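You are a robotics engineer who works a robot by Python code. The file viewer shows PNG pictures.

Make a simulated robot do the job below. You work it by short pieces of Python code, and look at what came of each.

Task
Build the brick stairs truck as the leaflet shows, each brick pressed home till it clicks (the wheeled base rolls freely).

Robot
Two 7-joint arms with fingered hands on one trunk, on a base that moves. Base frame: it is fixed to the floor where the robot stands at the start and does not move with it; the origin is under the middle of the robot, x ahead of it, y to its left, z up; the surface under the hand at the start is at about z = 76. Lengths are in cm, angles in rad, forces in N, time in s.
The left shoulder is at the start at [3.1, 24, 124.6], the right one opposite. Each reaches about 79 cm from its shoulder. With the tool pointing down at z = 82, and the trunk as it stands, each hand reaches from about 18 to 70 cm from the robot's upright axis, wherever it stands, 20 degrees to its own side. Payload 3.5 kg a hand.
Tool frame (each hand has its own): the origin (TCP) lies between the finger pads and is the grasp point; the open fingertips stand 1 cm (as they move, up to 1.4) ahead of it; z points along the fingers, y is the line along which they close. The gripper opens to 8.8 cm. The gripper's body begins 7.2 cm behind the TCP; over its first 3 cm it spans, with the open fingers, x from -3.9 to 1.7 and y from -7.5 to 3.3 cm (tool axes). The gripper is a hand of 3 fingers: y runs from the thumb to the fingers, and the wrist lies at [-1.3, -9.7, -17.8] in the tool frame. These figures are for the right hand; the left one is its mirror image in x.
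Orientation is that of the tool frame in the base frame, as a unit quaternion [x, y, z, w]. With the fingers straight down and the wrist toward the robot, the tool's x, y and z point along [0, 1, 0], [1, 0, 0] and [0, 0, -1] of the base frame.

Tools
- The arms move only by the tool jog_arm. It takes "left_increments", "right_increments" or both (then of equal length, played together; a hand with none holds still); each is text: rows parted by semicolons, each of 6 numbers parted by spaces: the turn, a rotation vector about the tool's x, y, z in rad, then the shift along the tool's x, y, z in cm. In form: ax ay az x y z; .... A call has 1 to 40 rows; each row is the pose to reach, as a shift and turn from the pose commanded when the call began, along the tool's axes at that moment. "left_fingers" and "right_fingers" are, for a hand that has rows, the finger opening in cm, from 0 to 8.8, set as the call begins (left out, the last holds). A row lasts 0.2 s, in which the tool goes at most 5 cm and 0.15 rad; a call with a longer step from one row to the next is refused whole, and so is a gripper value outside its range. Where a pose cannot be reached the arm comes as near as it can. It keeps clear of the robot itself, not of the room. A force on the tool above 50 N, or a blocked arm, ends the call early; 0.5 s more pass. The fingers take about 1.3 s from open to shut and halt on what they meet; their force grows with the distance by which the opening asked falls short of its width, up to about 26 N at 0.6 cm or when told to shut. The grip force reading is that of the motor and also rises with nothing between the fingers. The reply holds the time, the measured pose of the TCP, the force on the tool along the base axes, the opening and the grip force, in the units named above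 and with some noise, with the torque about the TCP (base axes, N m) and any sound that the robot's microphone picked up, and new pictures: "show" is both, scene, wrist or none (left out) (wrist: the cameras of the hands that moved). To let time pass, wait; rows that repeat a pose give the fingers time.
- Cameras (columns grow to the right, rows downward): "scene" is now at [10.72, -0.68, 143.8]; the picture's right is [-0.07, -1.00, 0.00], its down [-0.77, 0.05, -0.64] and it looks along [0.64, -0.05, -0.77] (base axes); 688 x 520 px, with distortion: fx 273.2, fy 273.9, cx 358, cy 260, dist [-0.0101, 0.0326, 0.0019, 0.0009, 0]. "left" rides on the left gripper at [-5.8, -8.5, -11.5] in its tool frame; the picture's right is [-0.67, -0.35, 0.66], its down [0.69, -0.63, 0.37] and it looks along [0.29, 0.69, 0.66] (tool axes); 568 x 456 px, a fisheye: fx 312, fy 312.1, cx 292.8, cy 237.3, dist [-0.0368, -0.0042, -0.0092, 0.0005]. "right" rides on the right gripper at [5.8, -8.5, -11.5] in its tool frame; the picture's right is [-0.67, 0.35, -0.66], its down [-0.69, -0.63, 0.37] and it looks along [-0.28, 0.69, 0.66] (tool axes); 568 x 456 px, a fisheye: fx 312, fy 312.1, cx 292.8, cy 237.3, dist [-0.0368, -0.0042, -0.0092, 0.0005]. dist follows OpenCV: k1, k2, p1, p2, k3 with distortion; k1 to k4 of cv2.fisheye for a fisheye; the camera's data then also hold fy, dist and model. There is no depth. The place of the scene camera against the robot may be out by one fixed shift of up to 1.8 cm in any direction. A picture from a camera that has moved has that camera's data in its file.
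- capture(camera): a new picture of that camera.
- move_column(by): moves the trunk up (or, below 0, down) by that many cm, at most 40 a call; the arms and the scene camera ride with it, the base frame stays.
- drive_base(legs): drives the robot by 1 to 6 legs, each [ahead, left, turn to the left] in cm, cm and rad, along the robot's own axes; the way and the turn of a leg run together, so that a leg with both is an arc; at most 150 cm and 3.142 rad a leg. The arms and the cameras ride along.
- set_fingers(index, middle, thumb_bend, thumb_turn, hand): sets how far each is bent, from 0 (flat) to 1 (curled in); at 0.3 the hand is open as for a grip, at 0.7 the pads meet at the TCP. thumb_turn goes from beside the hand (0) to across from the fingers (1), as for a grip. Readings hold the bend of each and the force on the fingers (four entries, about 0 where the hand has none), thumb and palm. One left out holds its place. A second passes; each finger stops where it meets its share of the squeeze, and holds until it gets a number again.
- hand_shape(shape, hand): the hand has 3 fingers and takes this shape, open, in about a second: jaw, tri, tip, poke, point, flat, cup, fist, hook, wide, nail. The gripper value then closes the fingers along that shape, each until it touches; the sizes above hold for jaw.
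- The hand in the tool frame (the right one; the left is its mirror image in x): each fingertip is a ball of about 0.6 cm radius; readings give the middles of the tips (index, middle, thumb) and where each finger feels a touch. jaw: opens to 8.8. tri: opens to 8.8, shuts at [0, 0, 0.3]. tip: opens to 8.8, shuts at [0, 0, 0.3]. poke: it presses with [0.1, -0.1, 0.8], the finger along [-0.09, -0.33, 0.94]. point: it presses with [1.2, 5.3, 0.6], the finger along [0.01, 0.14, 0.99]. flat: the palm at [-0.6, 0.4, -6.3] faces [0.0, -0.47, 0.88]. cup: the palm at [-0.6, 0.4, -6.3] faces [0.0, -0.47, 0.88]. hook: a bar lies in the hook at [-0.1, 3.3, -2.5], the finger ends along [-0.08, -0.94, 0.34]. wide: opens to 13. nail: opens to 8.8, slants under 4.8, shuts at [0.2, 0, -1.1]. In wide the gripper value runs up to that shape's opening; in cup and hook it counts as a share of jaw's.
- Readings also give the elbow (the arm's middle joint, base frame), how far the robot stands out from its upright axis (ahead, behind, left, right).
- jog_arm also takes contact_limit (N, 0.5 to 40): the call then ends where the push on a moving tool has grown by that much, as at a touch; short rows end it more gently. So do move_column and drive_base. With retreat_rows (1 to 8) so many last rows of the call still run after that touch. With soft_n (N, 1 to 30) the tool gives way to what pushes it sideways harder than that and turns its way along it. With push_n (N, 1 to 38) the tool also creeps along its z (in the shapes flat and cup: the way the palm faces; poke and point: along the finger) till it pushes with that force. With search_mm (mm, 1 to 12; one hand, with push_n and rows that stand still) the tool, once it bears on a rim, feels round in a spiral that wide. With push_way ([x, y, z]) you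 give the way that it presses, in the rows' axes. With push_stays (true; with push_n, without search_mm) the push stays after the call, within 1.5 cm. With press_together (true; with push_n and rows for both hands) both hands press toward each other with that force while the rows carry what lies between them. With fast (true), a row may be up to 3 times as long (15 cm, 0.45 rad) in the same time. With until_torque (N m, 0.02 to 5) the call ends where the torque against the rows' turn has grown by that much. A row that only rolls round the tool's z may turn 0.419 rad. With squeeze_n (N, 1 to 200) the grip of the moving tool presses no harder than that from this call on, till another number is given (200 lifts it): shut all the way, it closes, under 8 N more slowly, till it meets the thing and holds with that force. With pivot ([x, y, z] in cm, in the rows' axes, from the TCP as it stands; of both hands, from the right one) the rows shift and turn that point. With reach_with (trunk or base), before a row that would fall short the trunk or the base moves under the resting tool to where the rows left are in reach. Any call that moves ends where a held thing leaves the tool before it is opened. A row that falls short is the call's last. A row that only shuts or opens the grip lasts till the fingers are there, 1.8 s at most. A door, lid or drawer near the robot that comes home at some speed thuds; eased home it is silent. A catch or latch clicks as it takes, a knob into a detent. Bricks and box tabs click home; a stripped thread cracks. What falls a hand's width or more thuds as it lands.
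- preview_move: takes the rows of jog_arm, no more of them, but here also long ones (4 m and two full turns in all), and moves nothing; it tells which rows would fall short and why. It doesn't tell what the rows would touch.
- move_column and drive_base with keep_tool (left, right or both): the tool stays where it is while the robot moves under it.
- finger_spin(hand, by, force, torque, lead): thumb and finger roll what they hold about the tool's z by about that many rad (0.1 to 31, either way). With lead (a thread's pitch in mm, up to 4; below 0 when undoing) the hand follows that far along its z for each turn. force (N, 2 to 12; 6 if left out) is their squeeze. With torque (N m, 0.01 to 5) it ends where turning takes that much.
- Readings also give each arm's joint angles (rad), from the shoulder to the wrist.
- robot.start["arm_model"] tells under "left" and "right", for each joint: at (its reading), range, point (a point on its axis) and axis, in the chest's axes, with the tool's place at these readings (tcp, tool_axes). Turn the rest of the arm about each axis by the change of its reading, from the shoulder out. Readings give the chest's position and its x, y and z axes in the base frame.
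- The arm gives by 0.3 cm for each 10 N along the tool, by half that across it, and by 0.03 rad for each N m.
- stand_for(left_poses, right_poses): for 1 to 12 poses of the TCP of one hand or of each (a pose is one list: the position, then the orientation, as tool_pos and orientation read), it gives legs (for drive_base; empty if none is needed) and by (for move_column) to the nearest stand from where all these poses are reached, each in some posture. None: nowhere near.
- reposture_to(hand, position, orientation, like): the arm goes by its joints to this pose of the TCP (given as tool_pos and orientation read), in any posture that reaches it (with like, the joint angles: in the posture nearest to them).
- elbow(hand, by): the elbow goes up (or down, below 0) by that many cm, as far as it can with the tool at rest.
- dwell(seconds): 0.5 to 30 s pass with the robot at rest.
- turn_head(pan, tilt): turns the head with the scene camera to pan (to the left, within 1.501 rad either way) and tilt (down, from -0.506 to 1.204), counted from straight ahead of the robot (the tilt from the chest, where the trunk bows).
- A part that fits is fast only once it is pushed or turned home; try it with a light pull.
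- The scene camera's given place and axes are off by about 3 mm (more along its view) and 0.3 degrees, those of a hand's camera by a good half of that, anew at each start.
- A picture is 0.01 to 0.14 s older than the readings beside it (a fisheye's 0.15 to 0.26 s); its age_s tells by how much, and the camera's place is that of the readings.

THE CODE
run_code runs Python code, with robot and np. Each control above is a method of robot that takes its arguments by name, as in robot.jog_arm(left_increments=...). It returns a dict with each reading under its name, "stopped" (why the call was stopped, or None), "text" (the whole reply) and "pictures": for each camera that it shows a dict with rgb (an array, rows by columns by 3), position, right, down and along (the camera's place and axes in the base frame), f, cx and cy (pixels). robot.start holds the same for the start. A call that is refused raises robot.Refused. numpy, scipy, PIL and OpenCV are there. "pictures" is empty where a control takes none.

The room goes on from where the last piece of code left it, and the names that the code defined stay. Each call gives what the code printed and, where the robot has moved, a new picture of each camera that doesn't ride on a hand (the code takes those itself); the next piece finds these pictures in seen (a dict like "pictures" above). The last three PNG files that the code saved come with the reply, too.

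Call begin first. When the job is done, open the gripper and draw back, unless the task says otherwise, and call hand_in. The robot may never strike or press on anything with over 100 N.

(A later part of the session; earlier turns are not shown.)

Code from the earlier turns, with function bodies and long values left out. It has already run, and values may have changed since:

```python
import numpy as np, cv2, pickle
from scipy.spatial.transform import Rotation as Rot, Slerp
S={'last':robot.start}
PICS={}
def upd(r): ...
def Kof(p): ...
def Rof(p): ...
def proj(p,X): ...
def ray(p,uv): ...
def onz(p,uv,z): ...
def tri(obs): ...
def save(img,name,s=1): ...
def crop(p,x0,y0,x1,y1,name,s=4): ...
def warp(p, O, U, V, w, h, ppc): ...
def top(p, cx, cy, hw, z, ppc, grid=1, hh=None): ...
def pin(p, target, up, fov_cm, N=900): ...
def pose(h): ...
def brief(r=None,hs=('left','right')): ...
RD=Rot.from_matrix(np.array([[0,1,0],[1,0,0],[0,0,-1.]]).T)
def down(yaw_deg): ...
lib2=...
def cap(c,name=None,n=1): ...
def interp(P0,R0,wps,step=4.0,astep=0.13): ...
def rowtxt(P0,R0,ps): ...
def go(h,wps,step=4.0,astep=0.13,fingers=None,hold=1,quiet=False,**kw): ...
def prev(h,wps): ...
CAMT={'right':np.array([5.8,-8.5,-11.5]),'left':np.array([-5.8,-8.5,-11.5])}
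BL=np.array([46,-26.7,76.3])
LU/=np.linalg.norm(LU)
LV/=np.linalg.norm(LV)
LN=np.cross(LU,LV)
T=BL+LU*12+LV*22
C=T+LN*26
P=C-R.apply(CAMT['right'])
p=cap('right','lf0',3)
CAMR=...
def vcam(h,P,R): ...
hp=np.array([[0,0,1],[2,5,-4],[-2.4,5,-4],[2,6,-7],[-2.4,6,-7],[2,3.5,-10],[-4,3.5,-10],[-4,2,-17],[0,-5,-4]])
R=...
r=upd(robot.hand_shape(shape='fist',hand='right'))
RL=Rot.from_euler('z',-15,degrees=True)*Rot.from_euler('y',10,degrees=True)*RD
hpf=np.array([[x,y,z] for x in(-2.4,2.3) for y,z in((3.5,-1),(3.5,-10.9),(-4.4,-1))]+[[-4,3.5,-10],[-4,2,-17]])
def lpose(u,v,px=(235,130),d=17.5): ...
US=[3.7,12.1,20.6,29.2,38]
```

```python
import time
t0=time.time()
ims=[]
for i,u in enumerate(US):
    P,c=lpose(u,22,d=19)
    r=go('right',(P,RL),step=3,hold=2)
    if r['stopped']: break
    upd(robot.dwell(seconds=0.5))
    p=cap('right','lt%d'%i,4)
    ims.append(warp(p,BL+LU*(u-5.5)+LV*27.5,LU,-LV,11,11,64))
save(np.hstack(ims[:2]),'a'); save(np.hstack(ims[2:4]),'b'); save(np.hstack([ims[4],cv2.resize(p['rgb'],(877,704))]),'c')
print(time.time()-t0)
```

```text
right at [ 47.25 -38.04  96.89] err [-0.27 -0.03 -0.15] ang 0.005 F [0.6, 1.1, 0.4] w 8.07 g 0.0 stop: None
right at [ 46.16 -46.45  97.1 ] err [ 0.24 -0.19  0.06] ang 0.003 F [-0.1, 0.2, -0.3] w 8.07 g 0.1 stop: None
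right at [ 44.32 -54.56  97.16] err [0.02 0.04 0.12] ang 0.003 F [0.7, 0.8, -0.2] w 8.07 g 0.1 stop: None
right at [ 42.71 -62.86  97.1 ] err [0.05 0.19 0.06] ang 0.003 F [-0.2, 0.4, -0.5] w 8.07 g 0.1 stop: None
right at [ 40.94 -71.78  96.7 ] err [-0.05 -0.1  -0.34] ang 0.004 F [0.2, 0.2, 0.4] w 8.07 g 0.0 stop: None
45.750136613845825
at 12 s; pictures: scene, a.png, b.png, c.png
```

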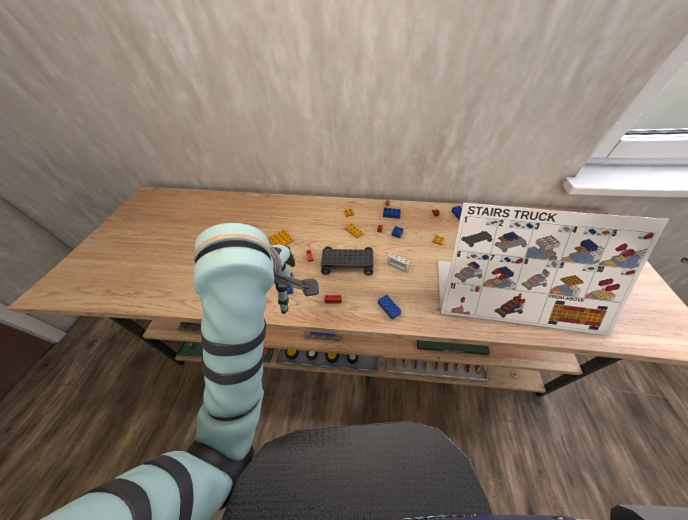

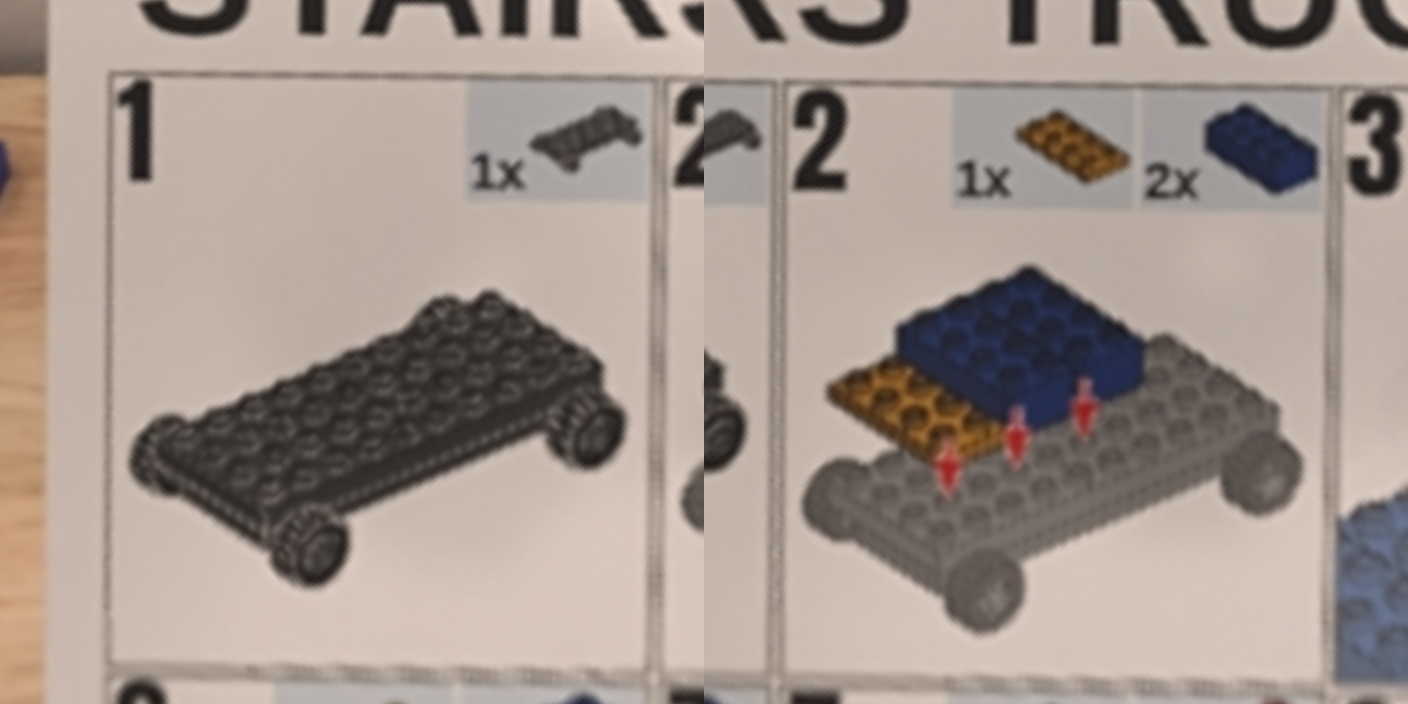

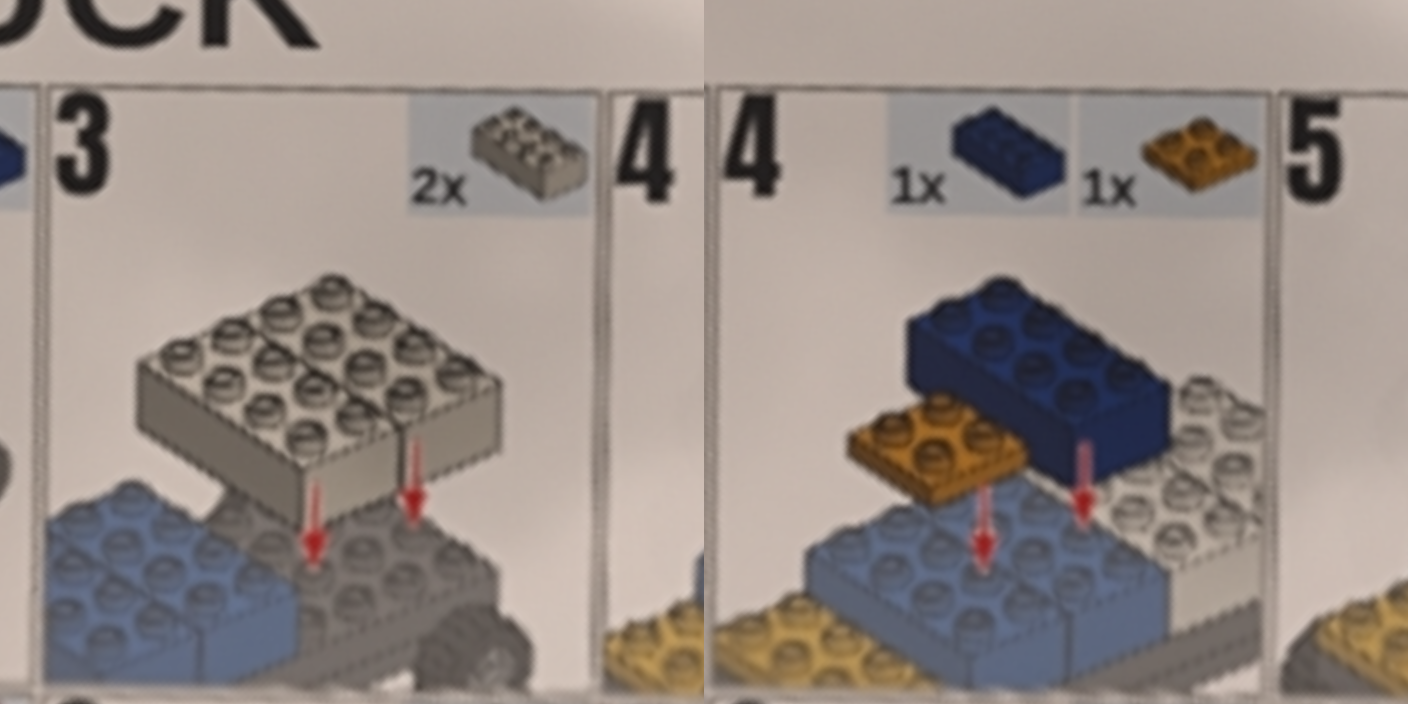

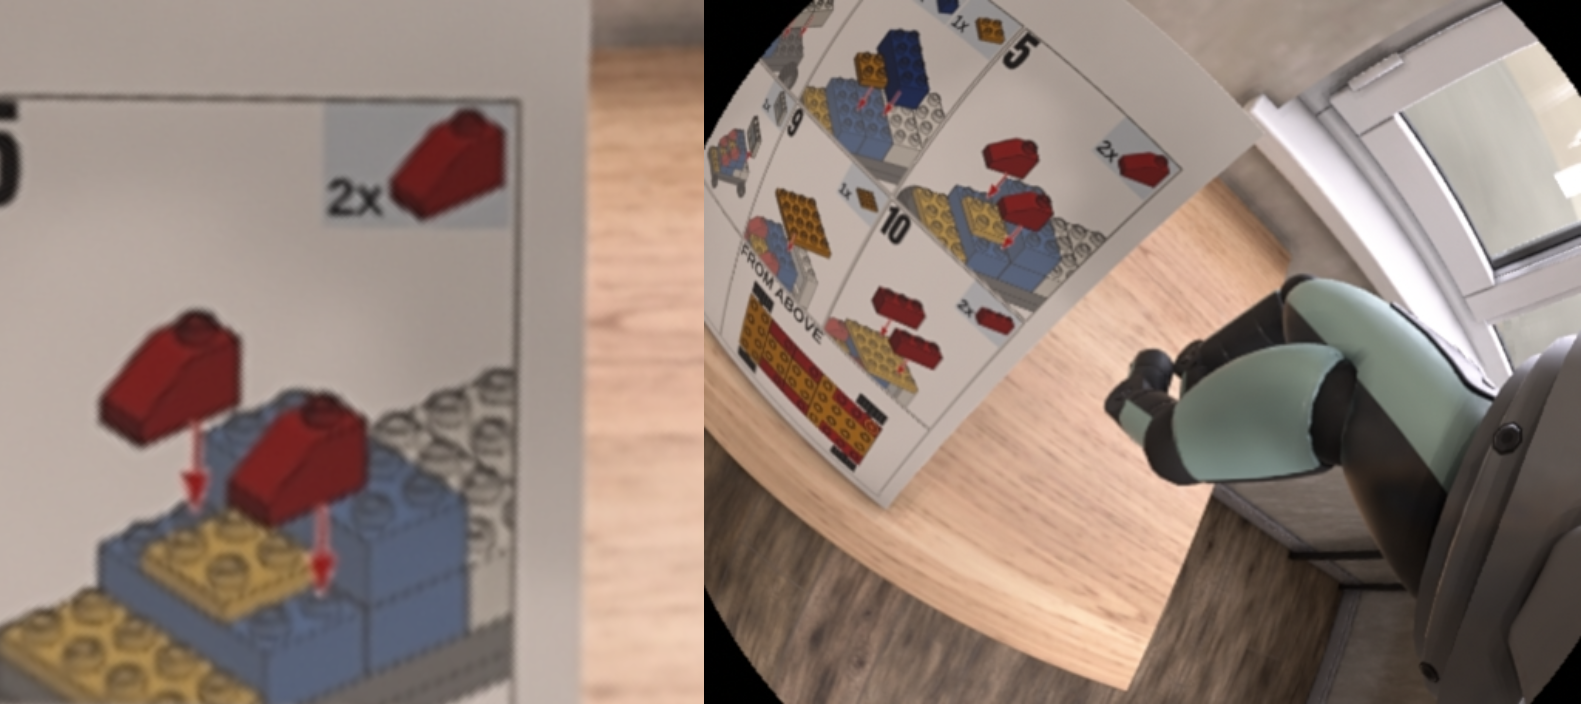

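```python
US=[3.7,12.1,20.4,28.6,36.8]
ims={}
for i in [4,3,2,1,0]:
    u=US[i]
    P,c=lpose(u,12.7,d=19)
    r=go('right',(P,RL),step=3,hold=2)
    if r['stopped']: break
    upd(robot.dwell(seconds=0.5))
    p=cap('right','lm%d'%i,3)
    ims[i]=warp(p,BL+LU*(u-5.5)+LV*18,LU,-LV,11,11,64)
save(np.hstack([ims[0],ims[1]]),'a'); save(np.hstack([ims[2],ims[3]]),'b'); save(ims[4],'c')
```

```text
right at [ 36.45 -69.6   89.25] err [-0.14  0.01  0.23] ang 0.002 F [-0.1, 0.3, -0.3] w 8.07 g 0.0 stop: None
right at [ 38.34 -61.61  88.91] err [ 0.19 -0.05 -0.11] ang 0.010 F [-0.4, -0.7, 0.3] w 8.07 g 0.0 stop: None
right at [ 39.73 -53.49  88.99] err [ 0.02  0.02 -0.03] ang 0.004 F [0.4, -0.4, -0.5] w 8.07 g 0.0 stop: None
right at [ 41.42 -45.34  89.09] err [0.13 0.02 0.07] ang 0.003 F [0.3, 0.2, 0.1] w 8.07 g 0.0 stop: None
right at [ 42.81 -37.07  89.1 ] err [-0.08  0.04  0.08] ang 0.007 F [-0.3, 0.3, -0.5] w 8.07 g 0.1 stop: None
at 22 s; pictures: scene, a.png, b.png, c.png
```

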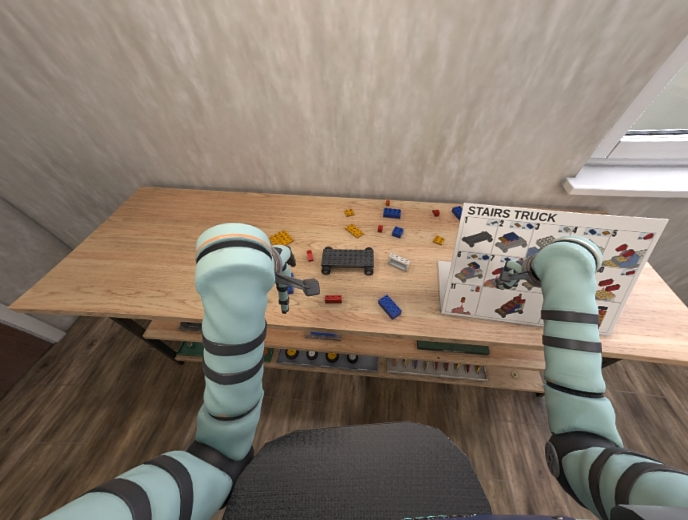

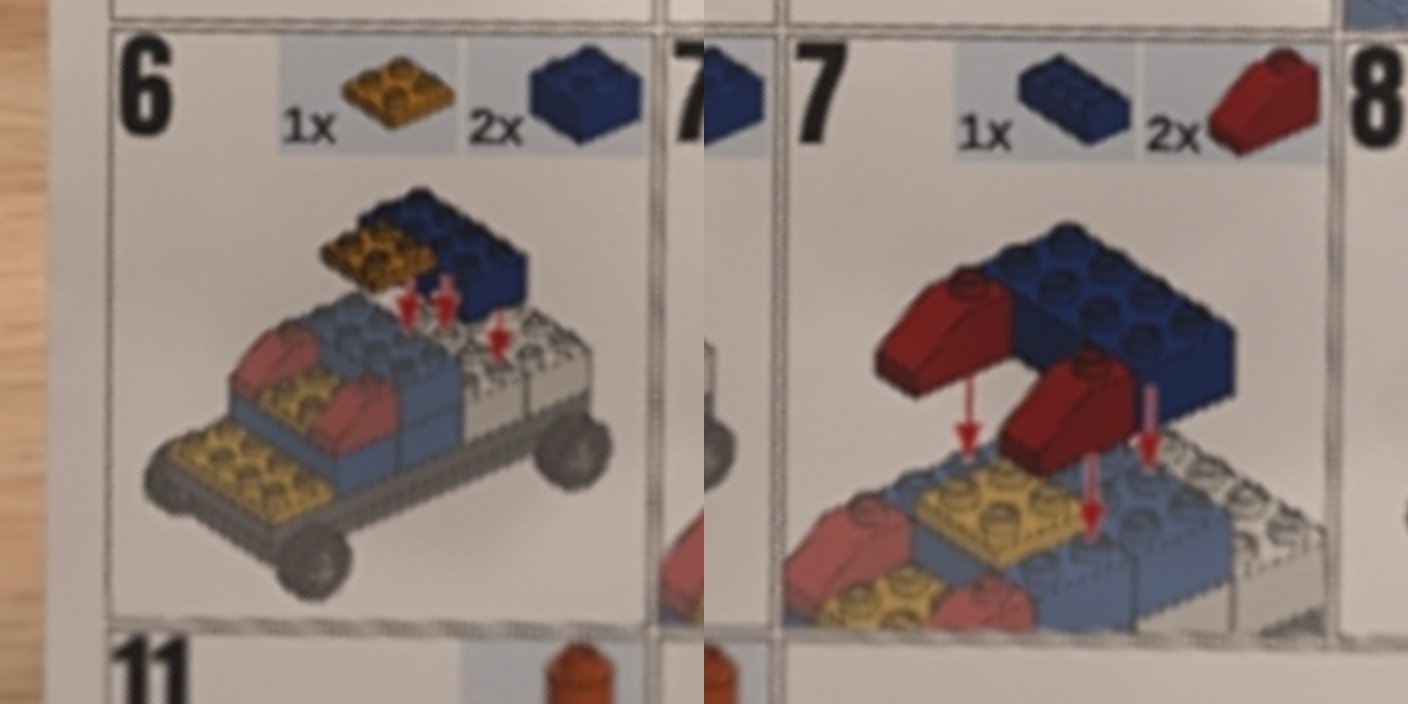

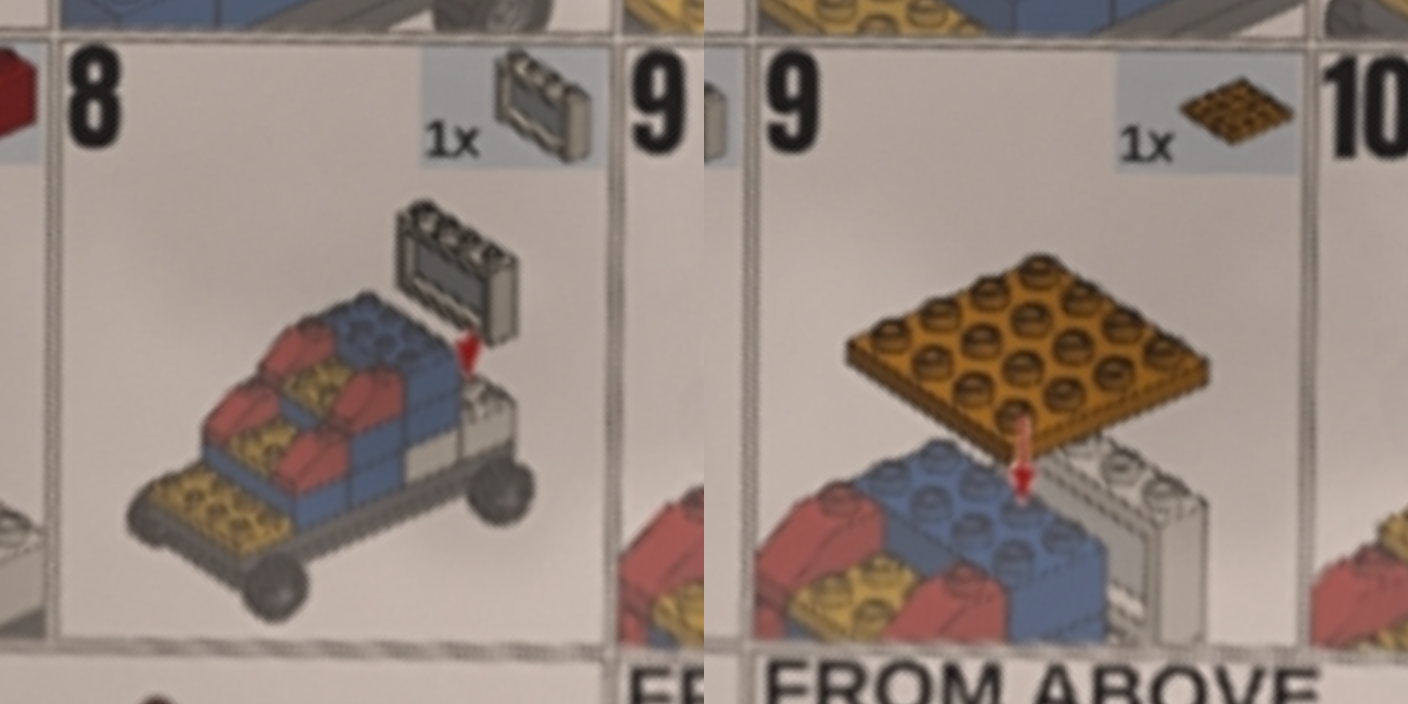

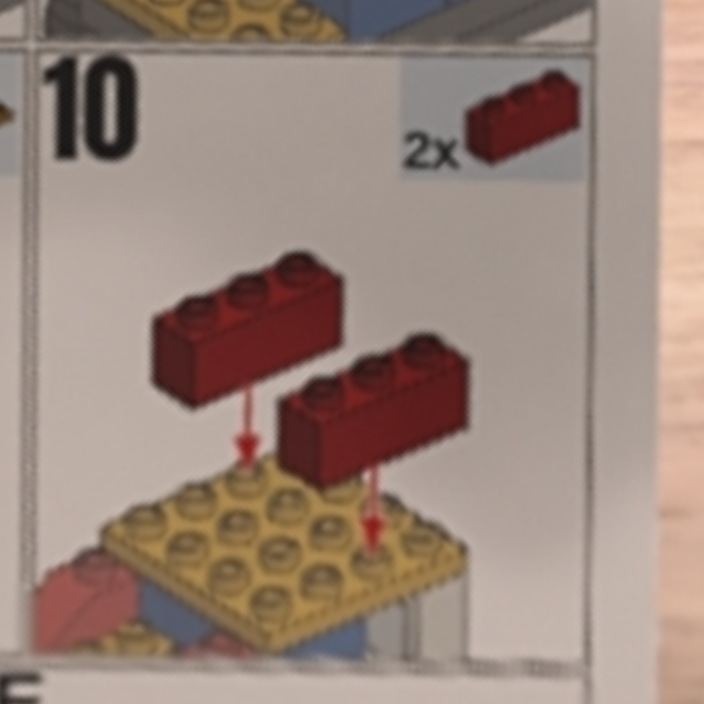

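```python
ims=[]
for i,(u,w) in enumerate([(3.7,11),(16,13),(32.5,18)]):
    P,c=lpose(u,3.5,(150,220),d=19); print(P,c)
    r=go('right',(P,RL),step=3,hold=2)
    if r['stopped']: break
    upd(robot.dwell(seconds=0.5))
    p=cap('right','lb%d'%i,3)
    ims.append(warp(p,BL+LU*(u-w/2)+LV*8.8,LU,-LV,w,11,64))
save(np.hstack([ims[0],ims[1]]),'a'); save(ims[2],'b')
```

```text
[ 43.055 -37.699  89.496] 4.318591044726517
right at [ 43.03 -37.56  89.35] err [-0.03  0.14 -0.15] ang 0.007 F [0.1, 0.6, -0.4] w 8.07 g 0.0 stop: None
[ 40.714 -49.774  89.496] 4.318591044726521
right at [ 40.73 -49.84  89.51] err [ 0.02 -0.07  0.01] ang 0.009 F [-0.9, -0.1, -0.9] w 8.07 g 0.0 stop: None
[ 37.574 -65.973  89.496] 4.318591044726519
right at [ 37.73 -65.92  89.66] err [0.16 0.05 0.16] ang 0.006 F [-1.0, 0.6, -0.2] w 8.07 g 0.1 stop: None
at 27 s; pictures: scene, a.png, b.png
```

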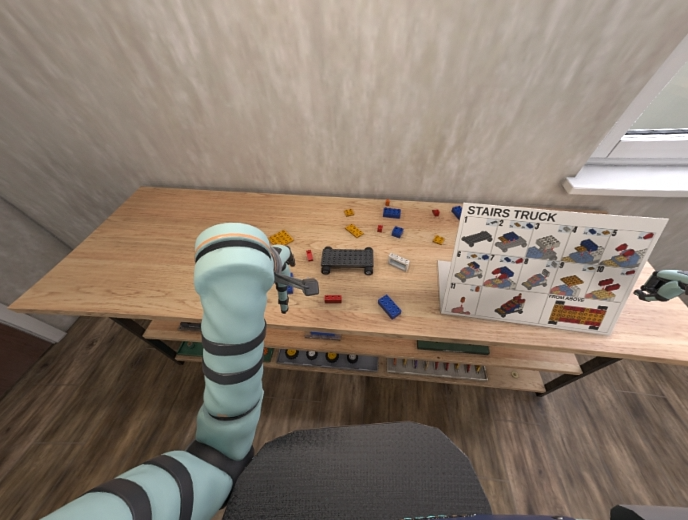

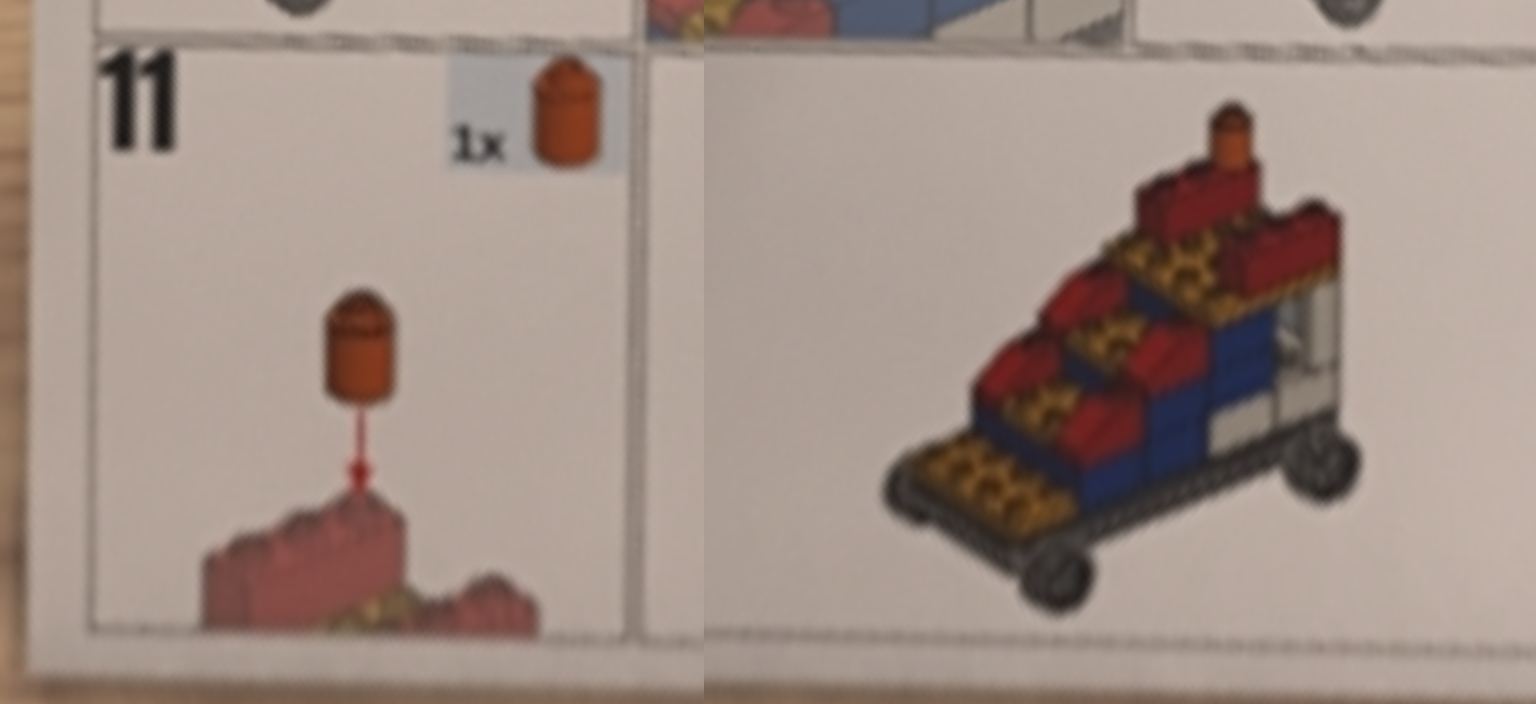

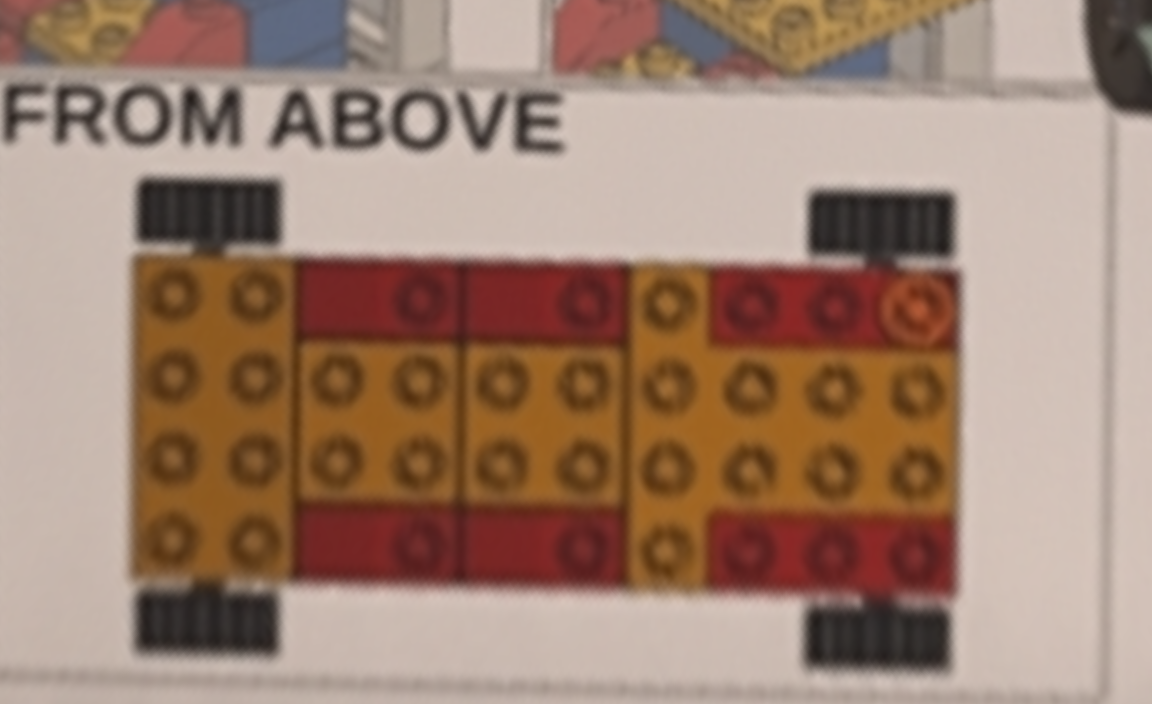

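```python
go('right',[([30,-62,100],down(0))],step=4)
r=upd(robot.hand_shape(shape='jaw',hand='right'))
go('left',[([36,45,104],down(0))],step=4)
A=[]
for i in range(6):
    r=upd(robot.dwell(seconds=0.5)); A.append(r['left_tool_pos']+r['right_tool_pos']+r['left_orientation']+r['right_joint angles'])
print(np.array(A))
ps=cap('scene','s1',3); pl=cap('left','l1',2)
crop(ps,130,170,530,350,'a',3.5); save(pl,'b',2)
```

```text
right at [ 29.88 -62.09  99.94] err [-0.12 -0.09 -0.06] ang 0.008 F [0.0, -0.6, 0.1] w 8.07 g 0.1 stop: None
left at [ 35.95  44.99 104.27] err [-0.05 -0.01  0.27] ang 0.003 F [0.7, -1.2, -0.5] w 8.77 g 0.0 stop: None
[[ 35.95   45.    104.27   29.83  -62.04   99.9     0.707   0.707   0.     -0.001  -0.047   0.74    0.93    1.677   1.662  -1.998   0.103]
 [ 35.95   45.    104.27   29.83  -62.04   99.9     0.707   0.707   0.     -0.001  -0.047   0.74    0.93    1.677   1.662  -1.998   0.103]
 [ 35.95   44.99  104.27   29.83  -62.04   99.89    0.707   0.707   0.     -0.001  -0.047   0.74    0.93    1.677   1.662  -1.998   0.103]
 [ 35.95   44.99  104.27   29.83  -62.04   99.9     0.707   0.707   0.     -0.001  -0.047   0.74    0.93    1.677   1.662  -1.998   0.103]
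 [ 35.95   44.99  104.27   29.83  -62.04   99.89    0.707   0.707   0.     -0.001  -0.047   0.74    0.93    1.677   1.662  -1.998   0.103]
 [ 35.95   44.99  104.27   29.83  -62.04   99.89    0.707   0.707   0.     -0.001  -0.047   0.74    0.93    1.677   1.662  -1.998   0.103]]
at 36 s; pictures: scene, a.png, b.png
```

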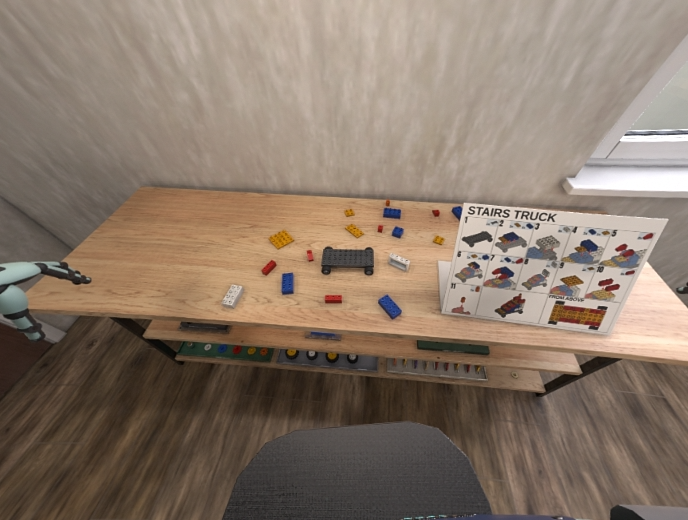

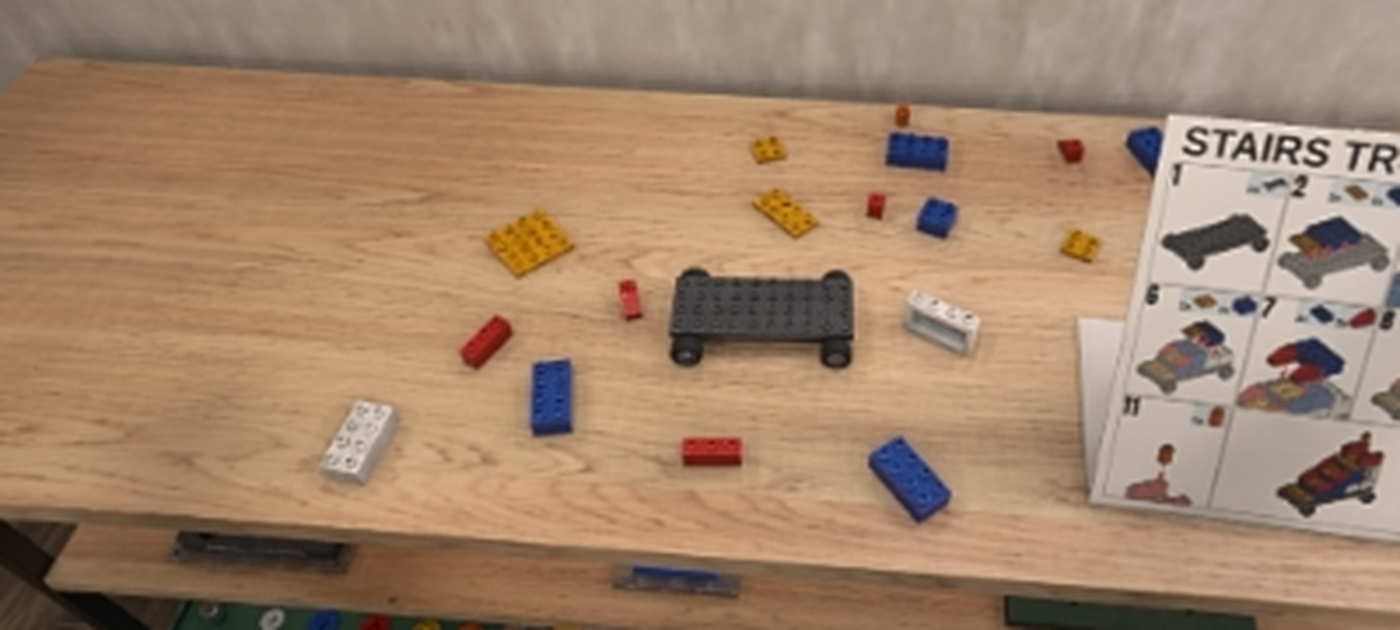

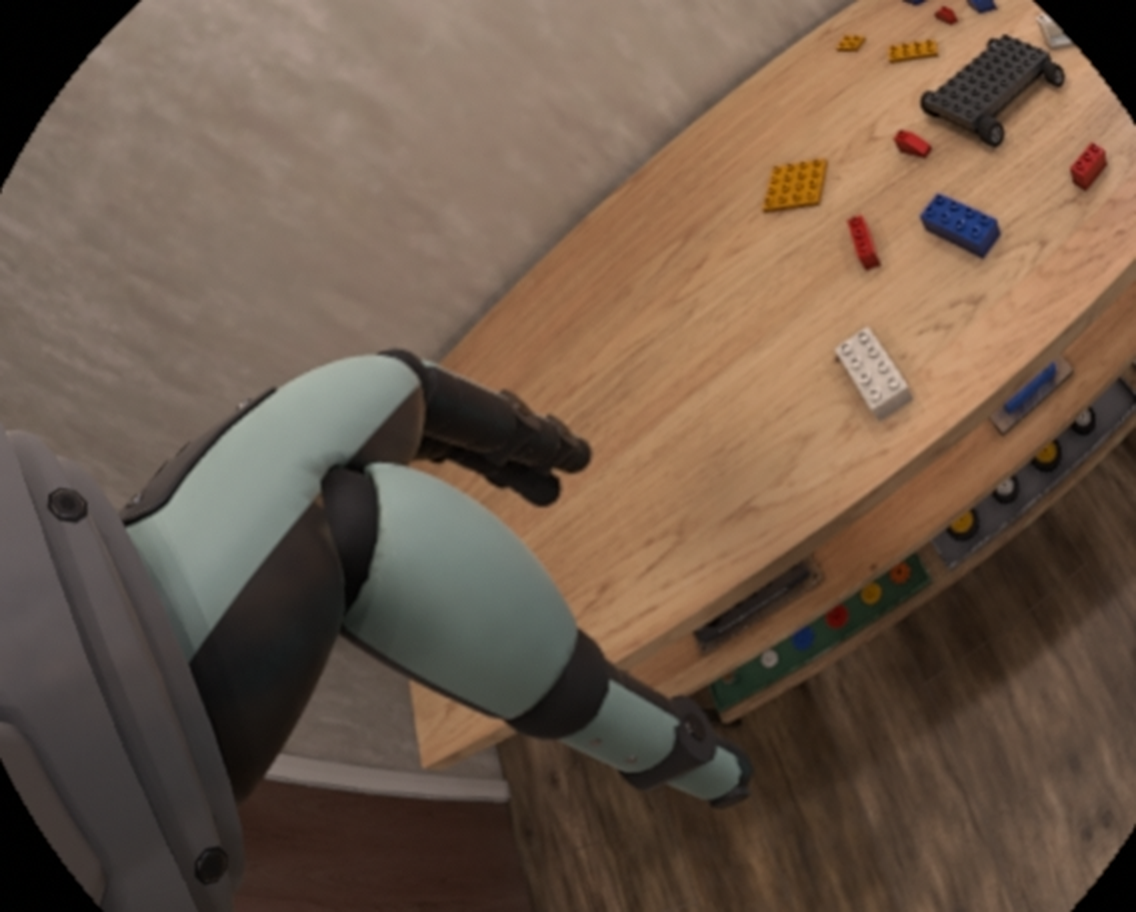

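```python
ps=PICS['s1']
parts={'white_a':(232.5,295),'blue_a':(287.7,283),'blue_b':(389.7,306.5),'blue_c':(392,213),'blue_d':(458,213),'b22_a':(398,232),'y24':(354.5,231),'y22_a':(349.5,213),'y22_b':(439,240),'y44':(281.5,239),'sl_a':(310,256),'sl_b':(380.3,229),'sl_c':(436,213),'r13_a':(333.4,299),'r13_b':(269,267),'win':(399,262),'orange':(387.7,203),'base':(347.5,258)}
for k,v in parts.items(): print(k,onz(ps,v,77)[0].round(1))
print('table',onz(ps,[[10,306],[300,326],[688,361],[141,187],[380,200],[462,203]],76).round(1))
print('robot base',onz(ps,[[300,429],[400,422],[440,432]],25).round(1))
q=[0.707,0.707,0,0]
for pos in ([66,-2,80],[78,-5,77],[90,-2,77],[96,-16,77.5],[88,-50,77.5],[67,-42,77.5]):
    r=robot.stand_for(right_poses=[pos+q]); print(pos,r['text'])
print(S['last']['text'])
```

```text
white_a [55.3 32.2 77. ]
blue_a [58.4 16.7 77. ]
blue_b [ 48.5 -12.3  77. ]
blue_c [ 87.6 -18.8  77. ]
blue_d [ 86.  -43.3  77. ]
b22_a [ 77.5 -19.4  77. ]
y24 [79.  -4.4 77. ]
y22_a [88.6 -3.1 77. ]
y22_b [ 72.8 -32.7  77. ]
y44 [76.8 20.6 77. ]
sl_a [68.6 10.6 77. ]
sl_b [ 79.4 -13.5  77. ]
sl_c [ 86.5 -35.1  77. ]
r13_a [52.   3.3 77. ]
r13_b [64.9 23.1 77. ]
win [ 64.2 -17.6  77. ]
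orange [ 93.5 -18.   77. ]
base [66.9 -1.4 77. ]
table [[ 57.2  90.   76. ]
 [ 44.8  12.4  76. ]
 [ 30.6 -80.9  76. ]
 [111.4  81.3  76. ]
 [ 96.7 -15.5  76. ]
 [ 92.8 -47.3  76. ]]
robot base [[ 28.9  19.4  25. ]
 [ 28.6 -18.2  25. ]
 [ 24.6 -32.4  25. ]]
[66, -2, 80] legs: []
by: -30.0
[78, -5, 77] legs: [[15.0, 7.5, 0.0]]
by: -20.0
[90, -2, 77] legs: [[22.5, 7.5, 0.0]]
by: -30.0
[96, -16, 77.5] legs: [[15.0, 0.0, 0.0], [0.0, 0.0, 0.524]]
by: -30.0
[88, -50, 77.5] legs: [[15.0, -15.0, 0.0], [0.0, 0.0, 0.262]]
by: -30.0
[67, -42, 77.5] legs: []
by: -30.0
time: 35.6
left_tool_pos: [35.95, 44.99, 104.27]
left_orientation: [0.707, 0.707, 0.0, -0.001]
left_ft_force: [0.0, -0.5, 0.3]
left_mean force: [-0.26, -0.37, 0.01]
left_moment: [-0.02, -0.01, 0.01]
left_width: 8.77
left_gripper_force: 0.1
left_shape: jaw
left_bend: [0.3, 0.3, 0.3, 0.97]
left_finger forces: [0.0, 0.1, 0.1, 0.0, 0.1, 0.1]
left_fingertips: [[-0.47, 4.94, 0.29], [0.94, 5.01, 0.36], [-0.03, -4.97, 0.12]]
left_joint angles: [0.112, 0.607, 0.642, 2.173, 1.656, -2.313, 0.784]
left_elbow: [6.78, 42.56, 100.92]
right_tool_pos: [29.83, -62.04, 99.89]
right_orientation: [0.706, 0.708, -0.003, 0.001]
right_ft_force: [0.6, -0.3, -0.8]
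right_mean force: [-0.24, -0.13, 0.03]
right_moment: [-0.03, 0.0, -0.03]
right_width: 8.35
right_gripper_force: 0.0
right_shape: jaw
right_bend: [0.3, 0.3, 0.33, 0.97]
right_finger forces: [0.0, 0.1, 0.1, 0.0, 0.0, 0.0]
right_fingertips: [[0.5, 5.03, 0.16], [-0.9, 4.96, 0.3], [-0.01, -5.03, 0.16]]
right_joint angles: [-0.047, 0.74, 0.93, 1.677, 1.662, -1.998, 0.103]
right_elbow: [1.94, -45.68, 103.92]
trunk travel left (down, up): [-32.2, 13.3]
robot x, y, heading: [0.18, 0.17, -0.001]
stands out: [42.2, 23.0, 52.2, 68.7]
chest position: [-1.46, 0.04, 124.71]
chest axes: [[0.9988, 0.0, -0.0491], [0.0, 1.0, 0.0004], [0.0491, -0.0004, 0.9988]]
head pan, tilt: [-0.068, 0.829]
at 36 s; pictures: scene
```

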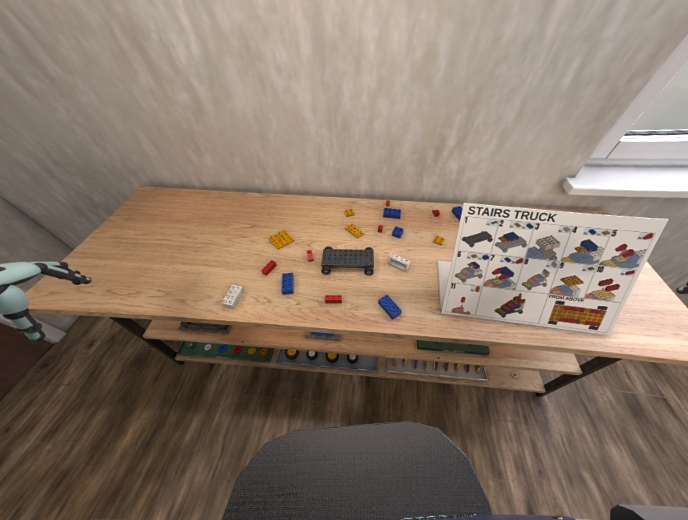

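```python
go('right',[([32,-22,104],down(0))],step=4)
go('left',[([34,24,104],down(0))],step=4)
r=upd(robot.drive_base(legs=[[0,14,0],[12,0,0],[0,0,-0.12]],contact_limit=10))
print(r['text'])
```

```text
right at [ 31.32 -32.4  103.37] err [ -0.68 -10.4   -0.63] ang 0.006 F [-0.6, 0.1, 0.1] w 8.35 g 0.1 stop: None
left at [ 33.96  24.24 103.88] err [-0.04  0.24 -0.12] ang 0.008 F [-0.3, 0.4, 0.0] w 8.77 g 0.0 stop: None
time: 49.7
left_tool_pos: [48.73, 33.77, 103.88]
left_orientation: [0.749, 0.663, 0.002, 0.002]
left_ft_force: [0.1, -0.2, 1.3]
left_moment: [0.02, 0.0, 0.0]
left_width: 8.77
left_gripper_force: 0.0
left_shape: jaw
left_bend: [0.3, 0.3, 0.3, 0.97]
left_finger forces: [0.0, 0.1, 0.0, 0.0, 0.0, 0.1]
left_fingertips: [[-0.47, 4.94, 0.29], [0.94, 5.01, 0.36], [-0.03, -4.97, 0.12]]
left_joint angles: [-1.002, 2.325, 0.801, 2.512, 1.018, -1.079, 2.105]
left_elbow: [32.78, 58.43, 138.82]
right_tool_pos: [39.24, -22.17, 103.23]
right_orientation: [0.747, 0.665, 0.001, 0.0]
right_ft_force: [-0.5, 0.2, -0.1]
right_moment: [-0.02, 0.01, 0.0]
right_width: 8.35
right_gripper_force: 0.0
right_shape: jaw
right_bend: [0.3, 0.3, 0.33, 0.97]
right_finger forces: [0.0, 0.0, 0.0, 0.0, 0.0, 0.1]
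right_fingertips: [[0.5, 5.03, 0.16], [-0.9, 4.96, 0.3], [-0.01, -5.03, 0.16]]
right_joint angles: [-0.951, 1.871, 0.661, 2.519, 1.035, -0.981, 1.59]
right_elbow: [9.57, -38.74, 133.46]
trunk travel left (down, up): [-32.3, 13.1]
robot x, y, heading: [12.18, 14.31, -0.119]
stands out: [40.4, 26.3, 54.1, 60.3]
chest position: [10.62, 14.16, 124.85]
chest axes: [[0.9914, -0.122, -0.0485], [0.1221, 0.9925, 0.0005], [0.0481, -0.0064, 0.9988]]
head pan, tilt: [-0.068, 0.829]
at 50 s; pictures: scene
```

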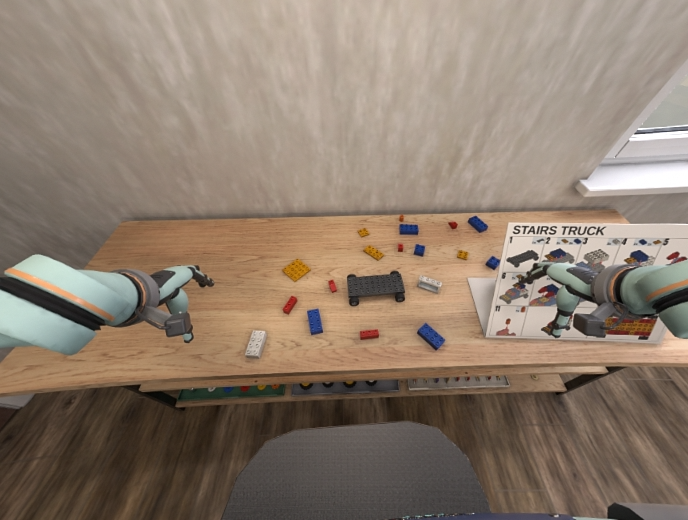

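```python
lib3 = r'''
AM=robot.start['arm_model']
def chest():
    r=S['last']; return np.array(r['chest position']),np.array(r['chest axes']).T
def fk(h,q,ch=None):
    m=AM[h]; c,A=ch or chest()
    R=np.eye(3); t=np.zeros(3); pts=[]
    for i in range(7):
        p=np.array(m['point'][i]); a=np.array(m['axis'][i]); a=a/np.linalg.norm(a)
        pts.append(R@p+t)
        Ri=Rot.from_rotvec(a*(q[i]-m['at'][i])).as_matrix()
        t=R@(p-Ri@p)+t; R=R@Ri
    tcp=R@np.array(m['tcp'])+t; Rt=R@np.array(m['tool_axes']).T
    return c+A@tcp,Rot.from_matrix(A@Rt),np.array([c+A@p for p in pts])
def safe(h,wps,**kw):
    if isinstance(wps,tuple): wps=[wps]
    P0,R0=pose(h); wps2=[]; R=R0
    for P,R1 in wps:
        R=R if R1 is None else R1; wps2.append((P,R))
    t=prev(h,wps2)
    if not t.startswith('every row is in reach'):
        raise RuntimeError('PREVIEW: '+t)
    r=go(h,wps2,**kw)
    e=np.linalg.norm(pose(h)[0]-np.asarray(wps2[-1][0]))
    if r['stopped'] or e>1.0: raise RuntimeError('move ended off by %.1f: %s'%(e,r['stopped']))
    return r
def js(h): 
    r=S['last']; print(h,'q',r[h+'_joint angles'],'elbow',r[h+'_elbow'])
'''
open('lib3.py','w').write(lib3); exec(lib3)
for h in ['left','right']:
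    P,R,pts=fk(h,S['last'][h+'_joint angles']); print(P,pose(h)[0],(R.inv()*pose(h)[1]).magnitude()); print(pts)
r=safe('right',[([50,-14,106],down(-7)),([64,-10,102],down(-40))]); js('right')
p=cap('right','r1',2); save(p,'a',2)
```

```text
[ 48.625  34.009 104.119] [ 48.73  33.77 103.88] 0.0009777705026472964
[[ 16.53   30.903 124.783]
 [ 15.693  37.528 125.74 ]
 [ 20.082  44.174 130.017]
 [ 32.826  58.679 138.953]
 [ 36.759  51.878 133.444]
 [ 39.05   36.457 121.837]
 [ 42.367  36.049 117.466]]
[ 39.131 -22.055 103.432] [ 39.24 -22.17 103.23] 0.0018811659662835592
[[ 12.305  -3.437 124.776]
 [  9.944  -9.692 125.642]
 [  9.013 -18.273 128.312]
 [  9.522 -38.87  133.617]
 [ 17.234 -34.938 129.475]
 [ 29.367 -22.201 121.207]
 [ 32.649 -22.581 116.816]]
Traceback (most recent call last):
  File "code12", line 34, in <module>
    r=safe('right',[([50,-14,106],down(-7)),([64,-10,102],down(-40))]); js('right')
RuntimeError: PREVIEW: right hand would fall short: row 2 (row 2: joint 1, 2 at its end (1 is at the shoulder); short by 11.5 cm and 0.436 rad; another posture of the arm reaches the last pose; with reach_with the robot looks for a place from which the rows are in reach)
right fingertips at the last pose, as now bent (base frame): [[68.2, -12.8, 101.8], [67.3, -13.9, 101.7], [60.2, -6.8, 101.9]]
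at 50 s; pictures: scene
```

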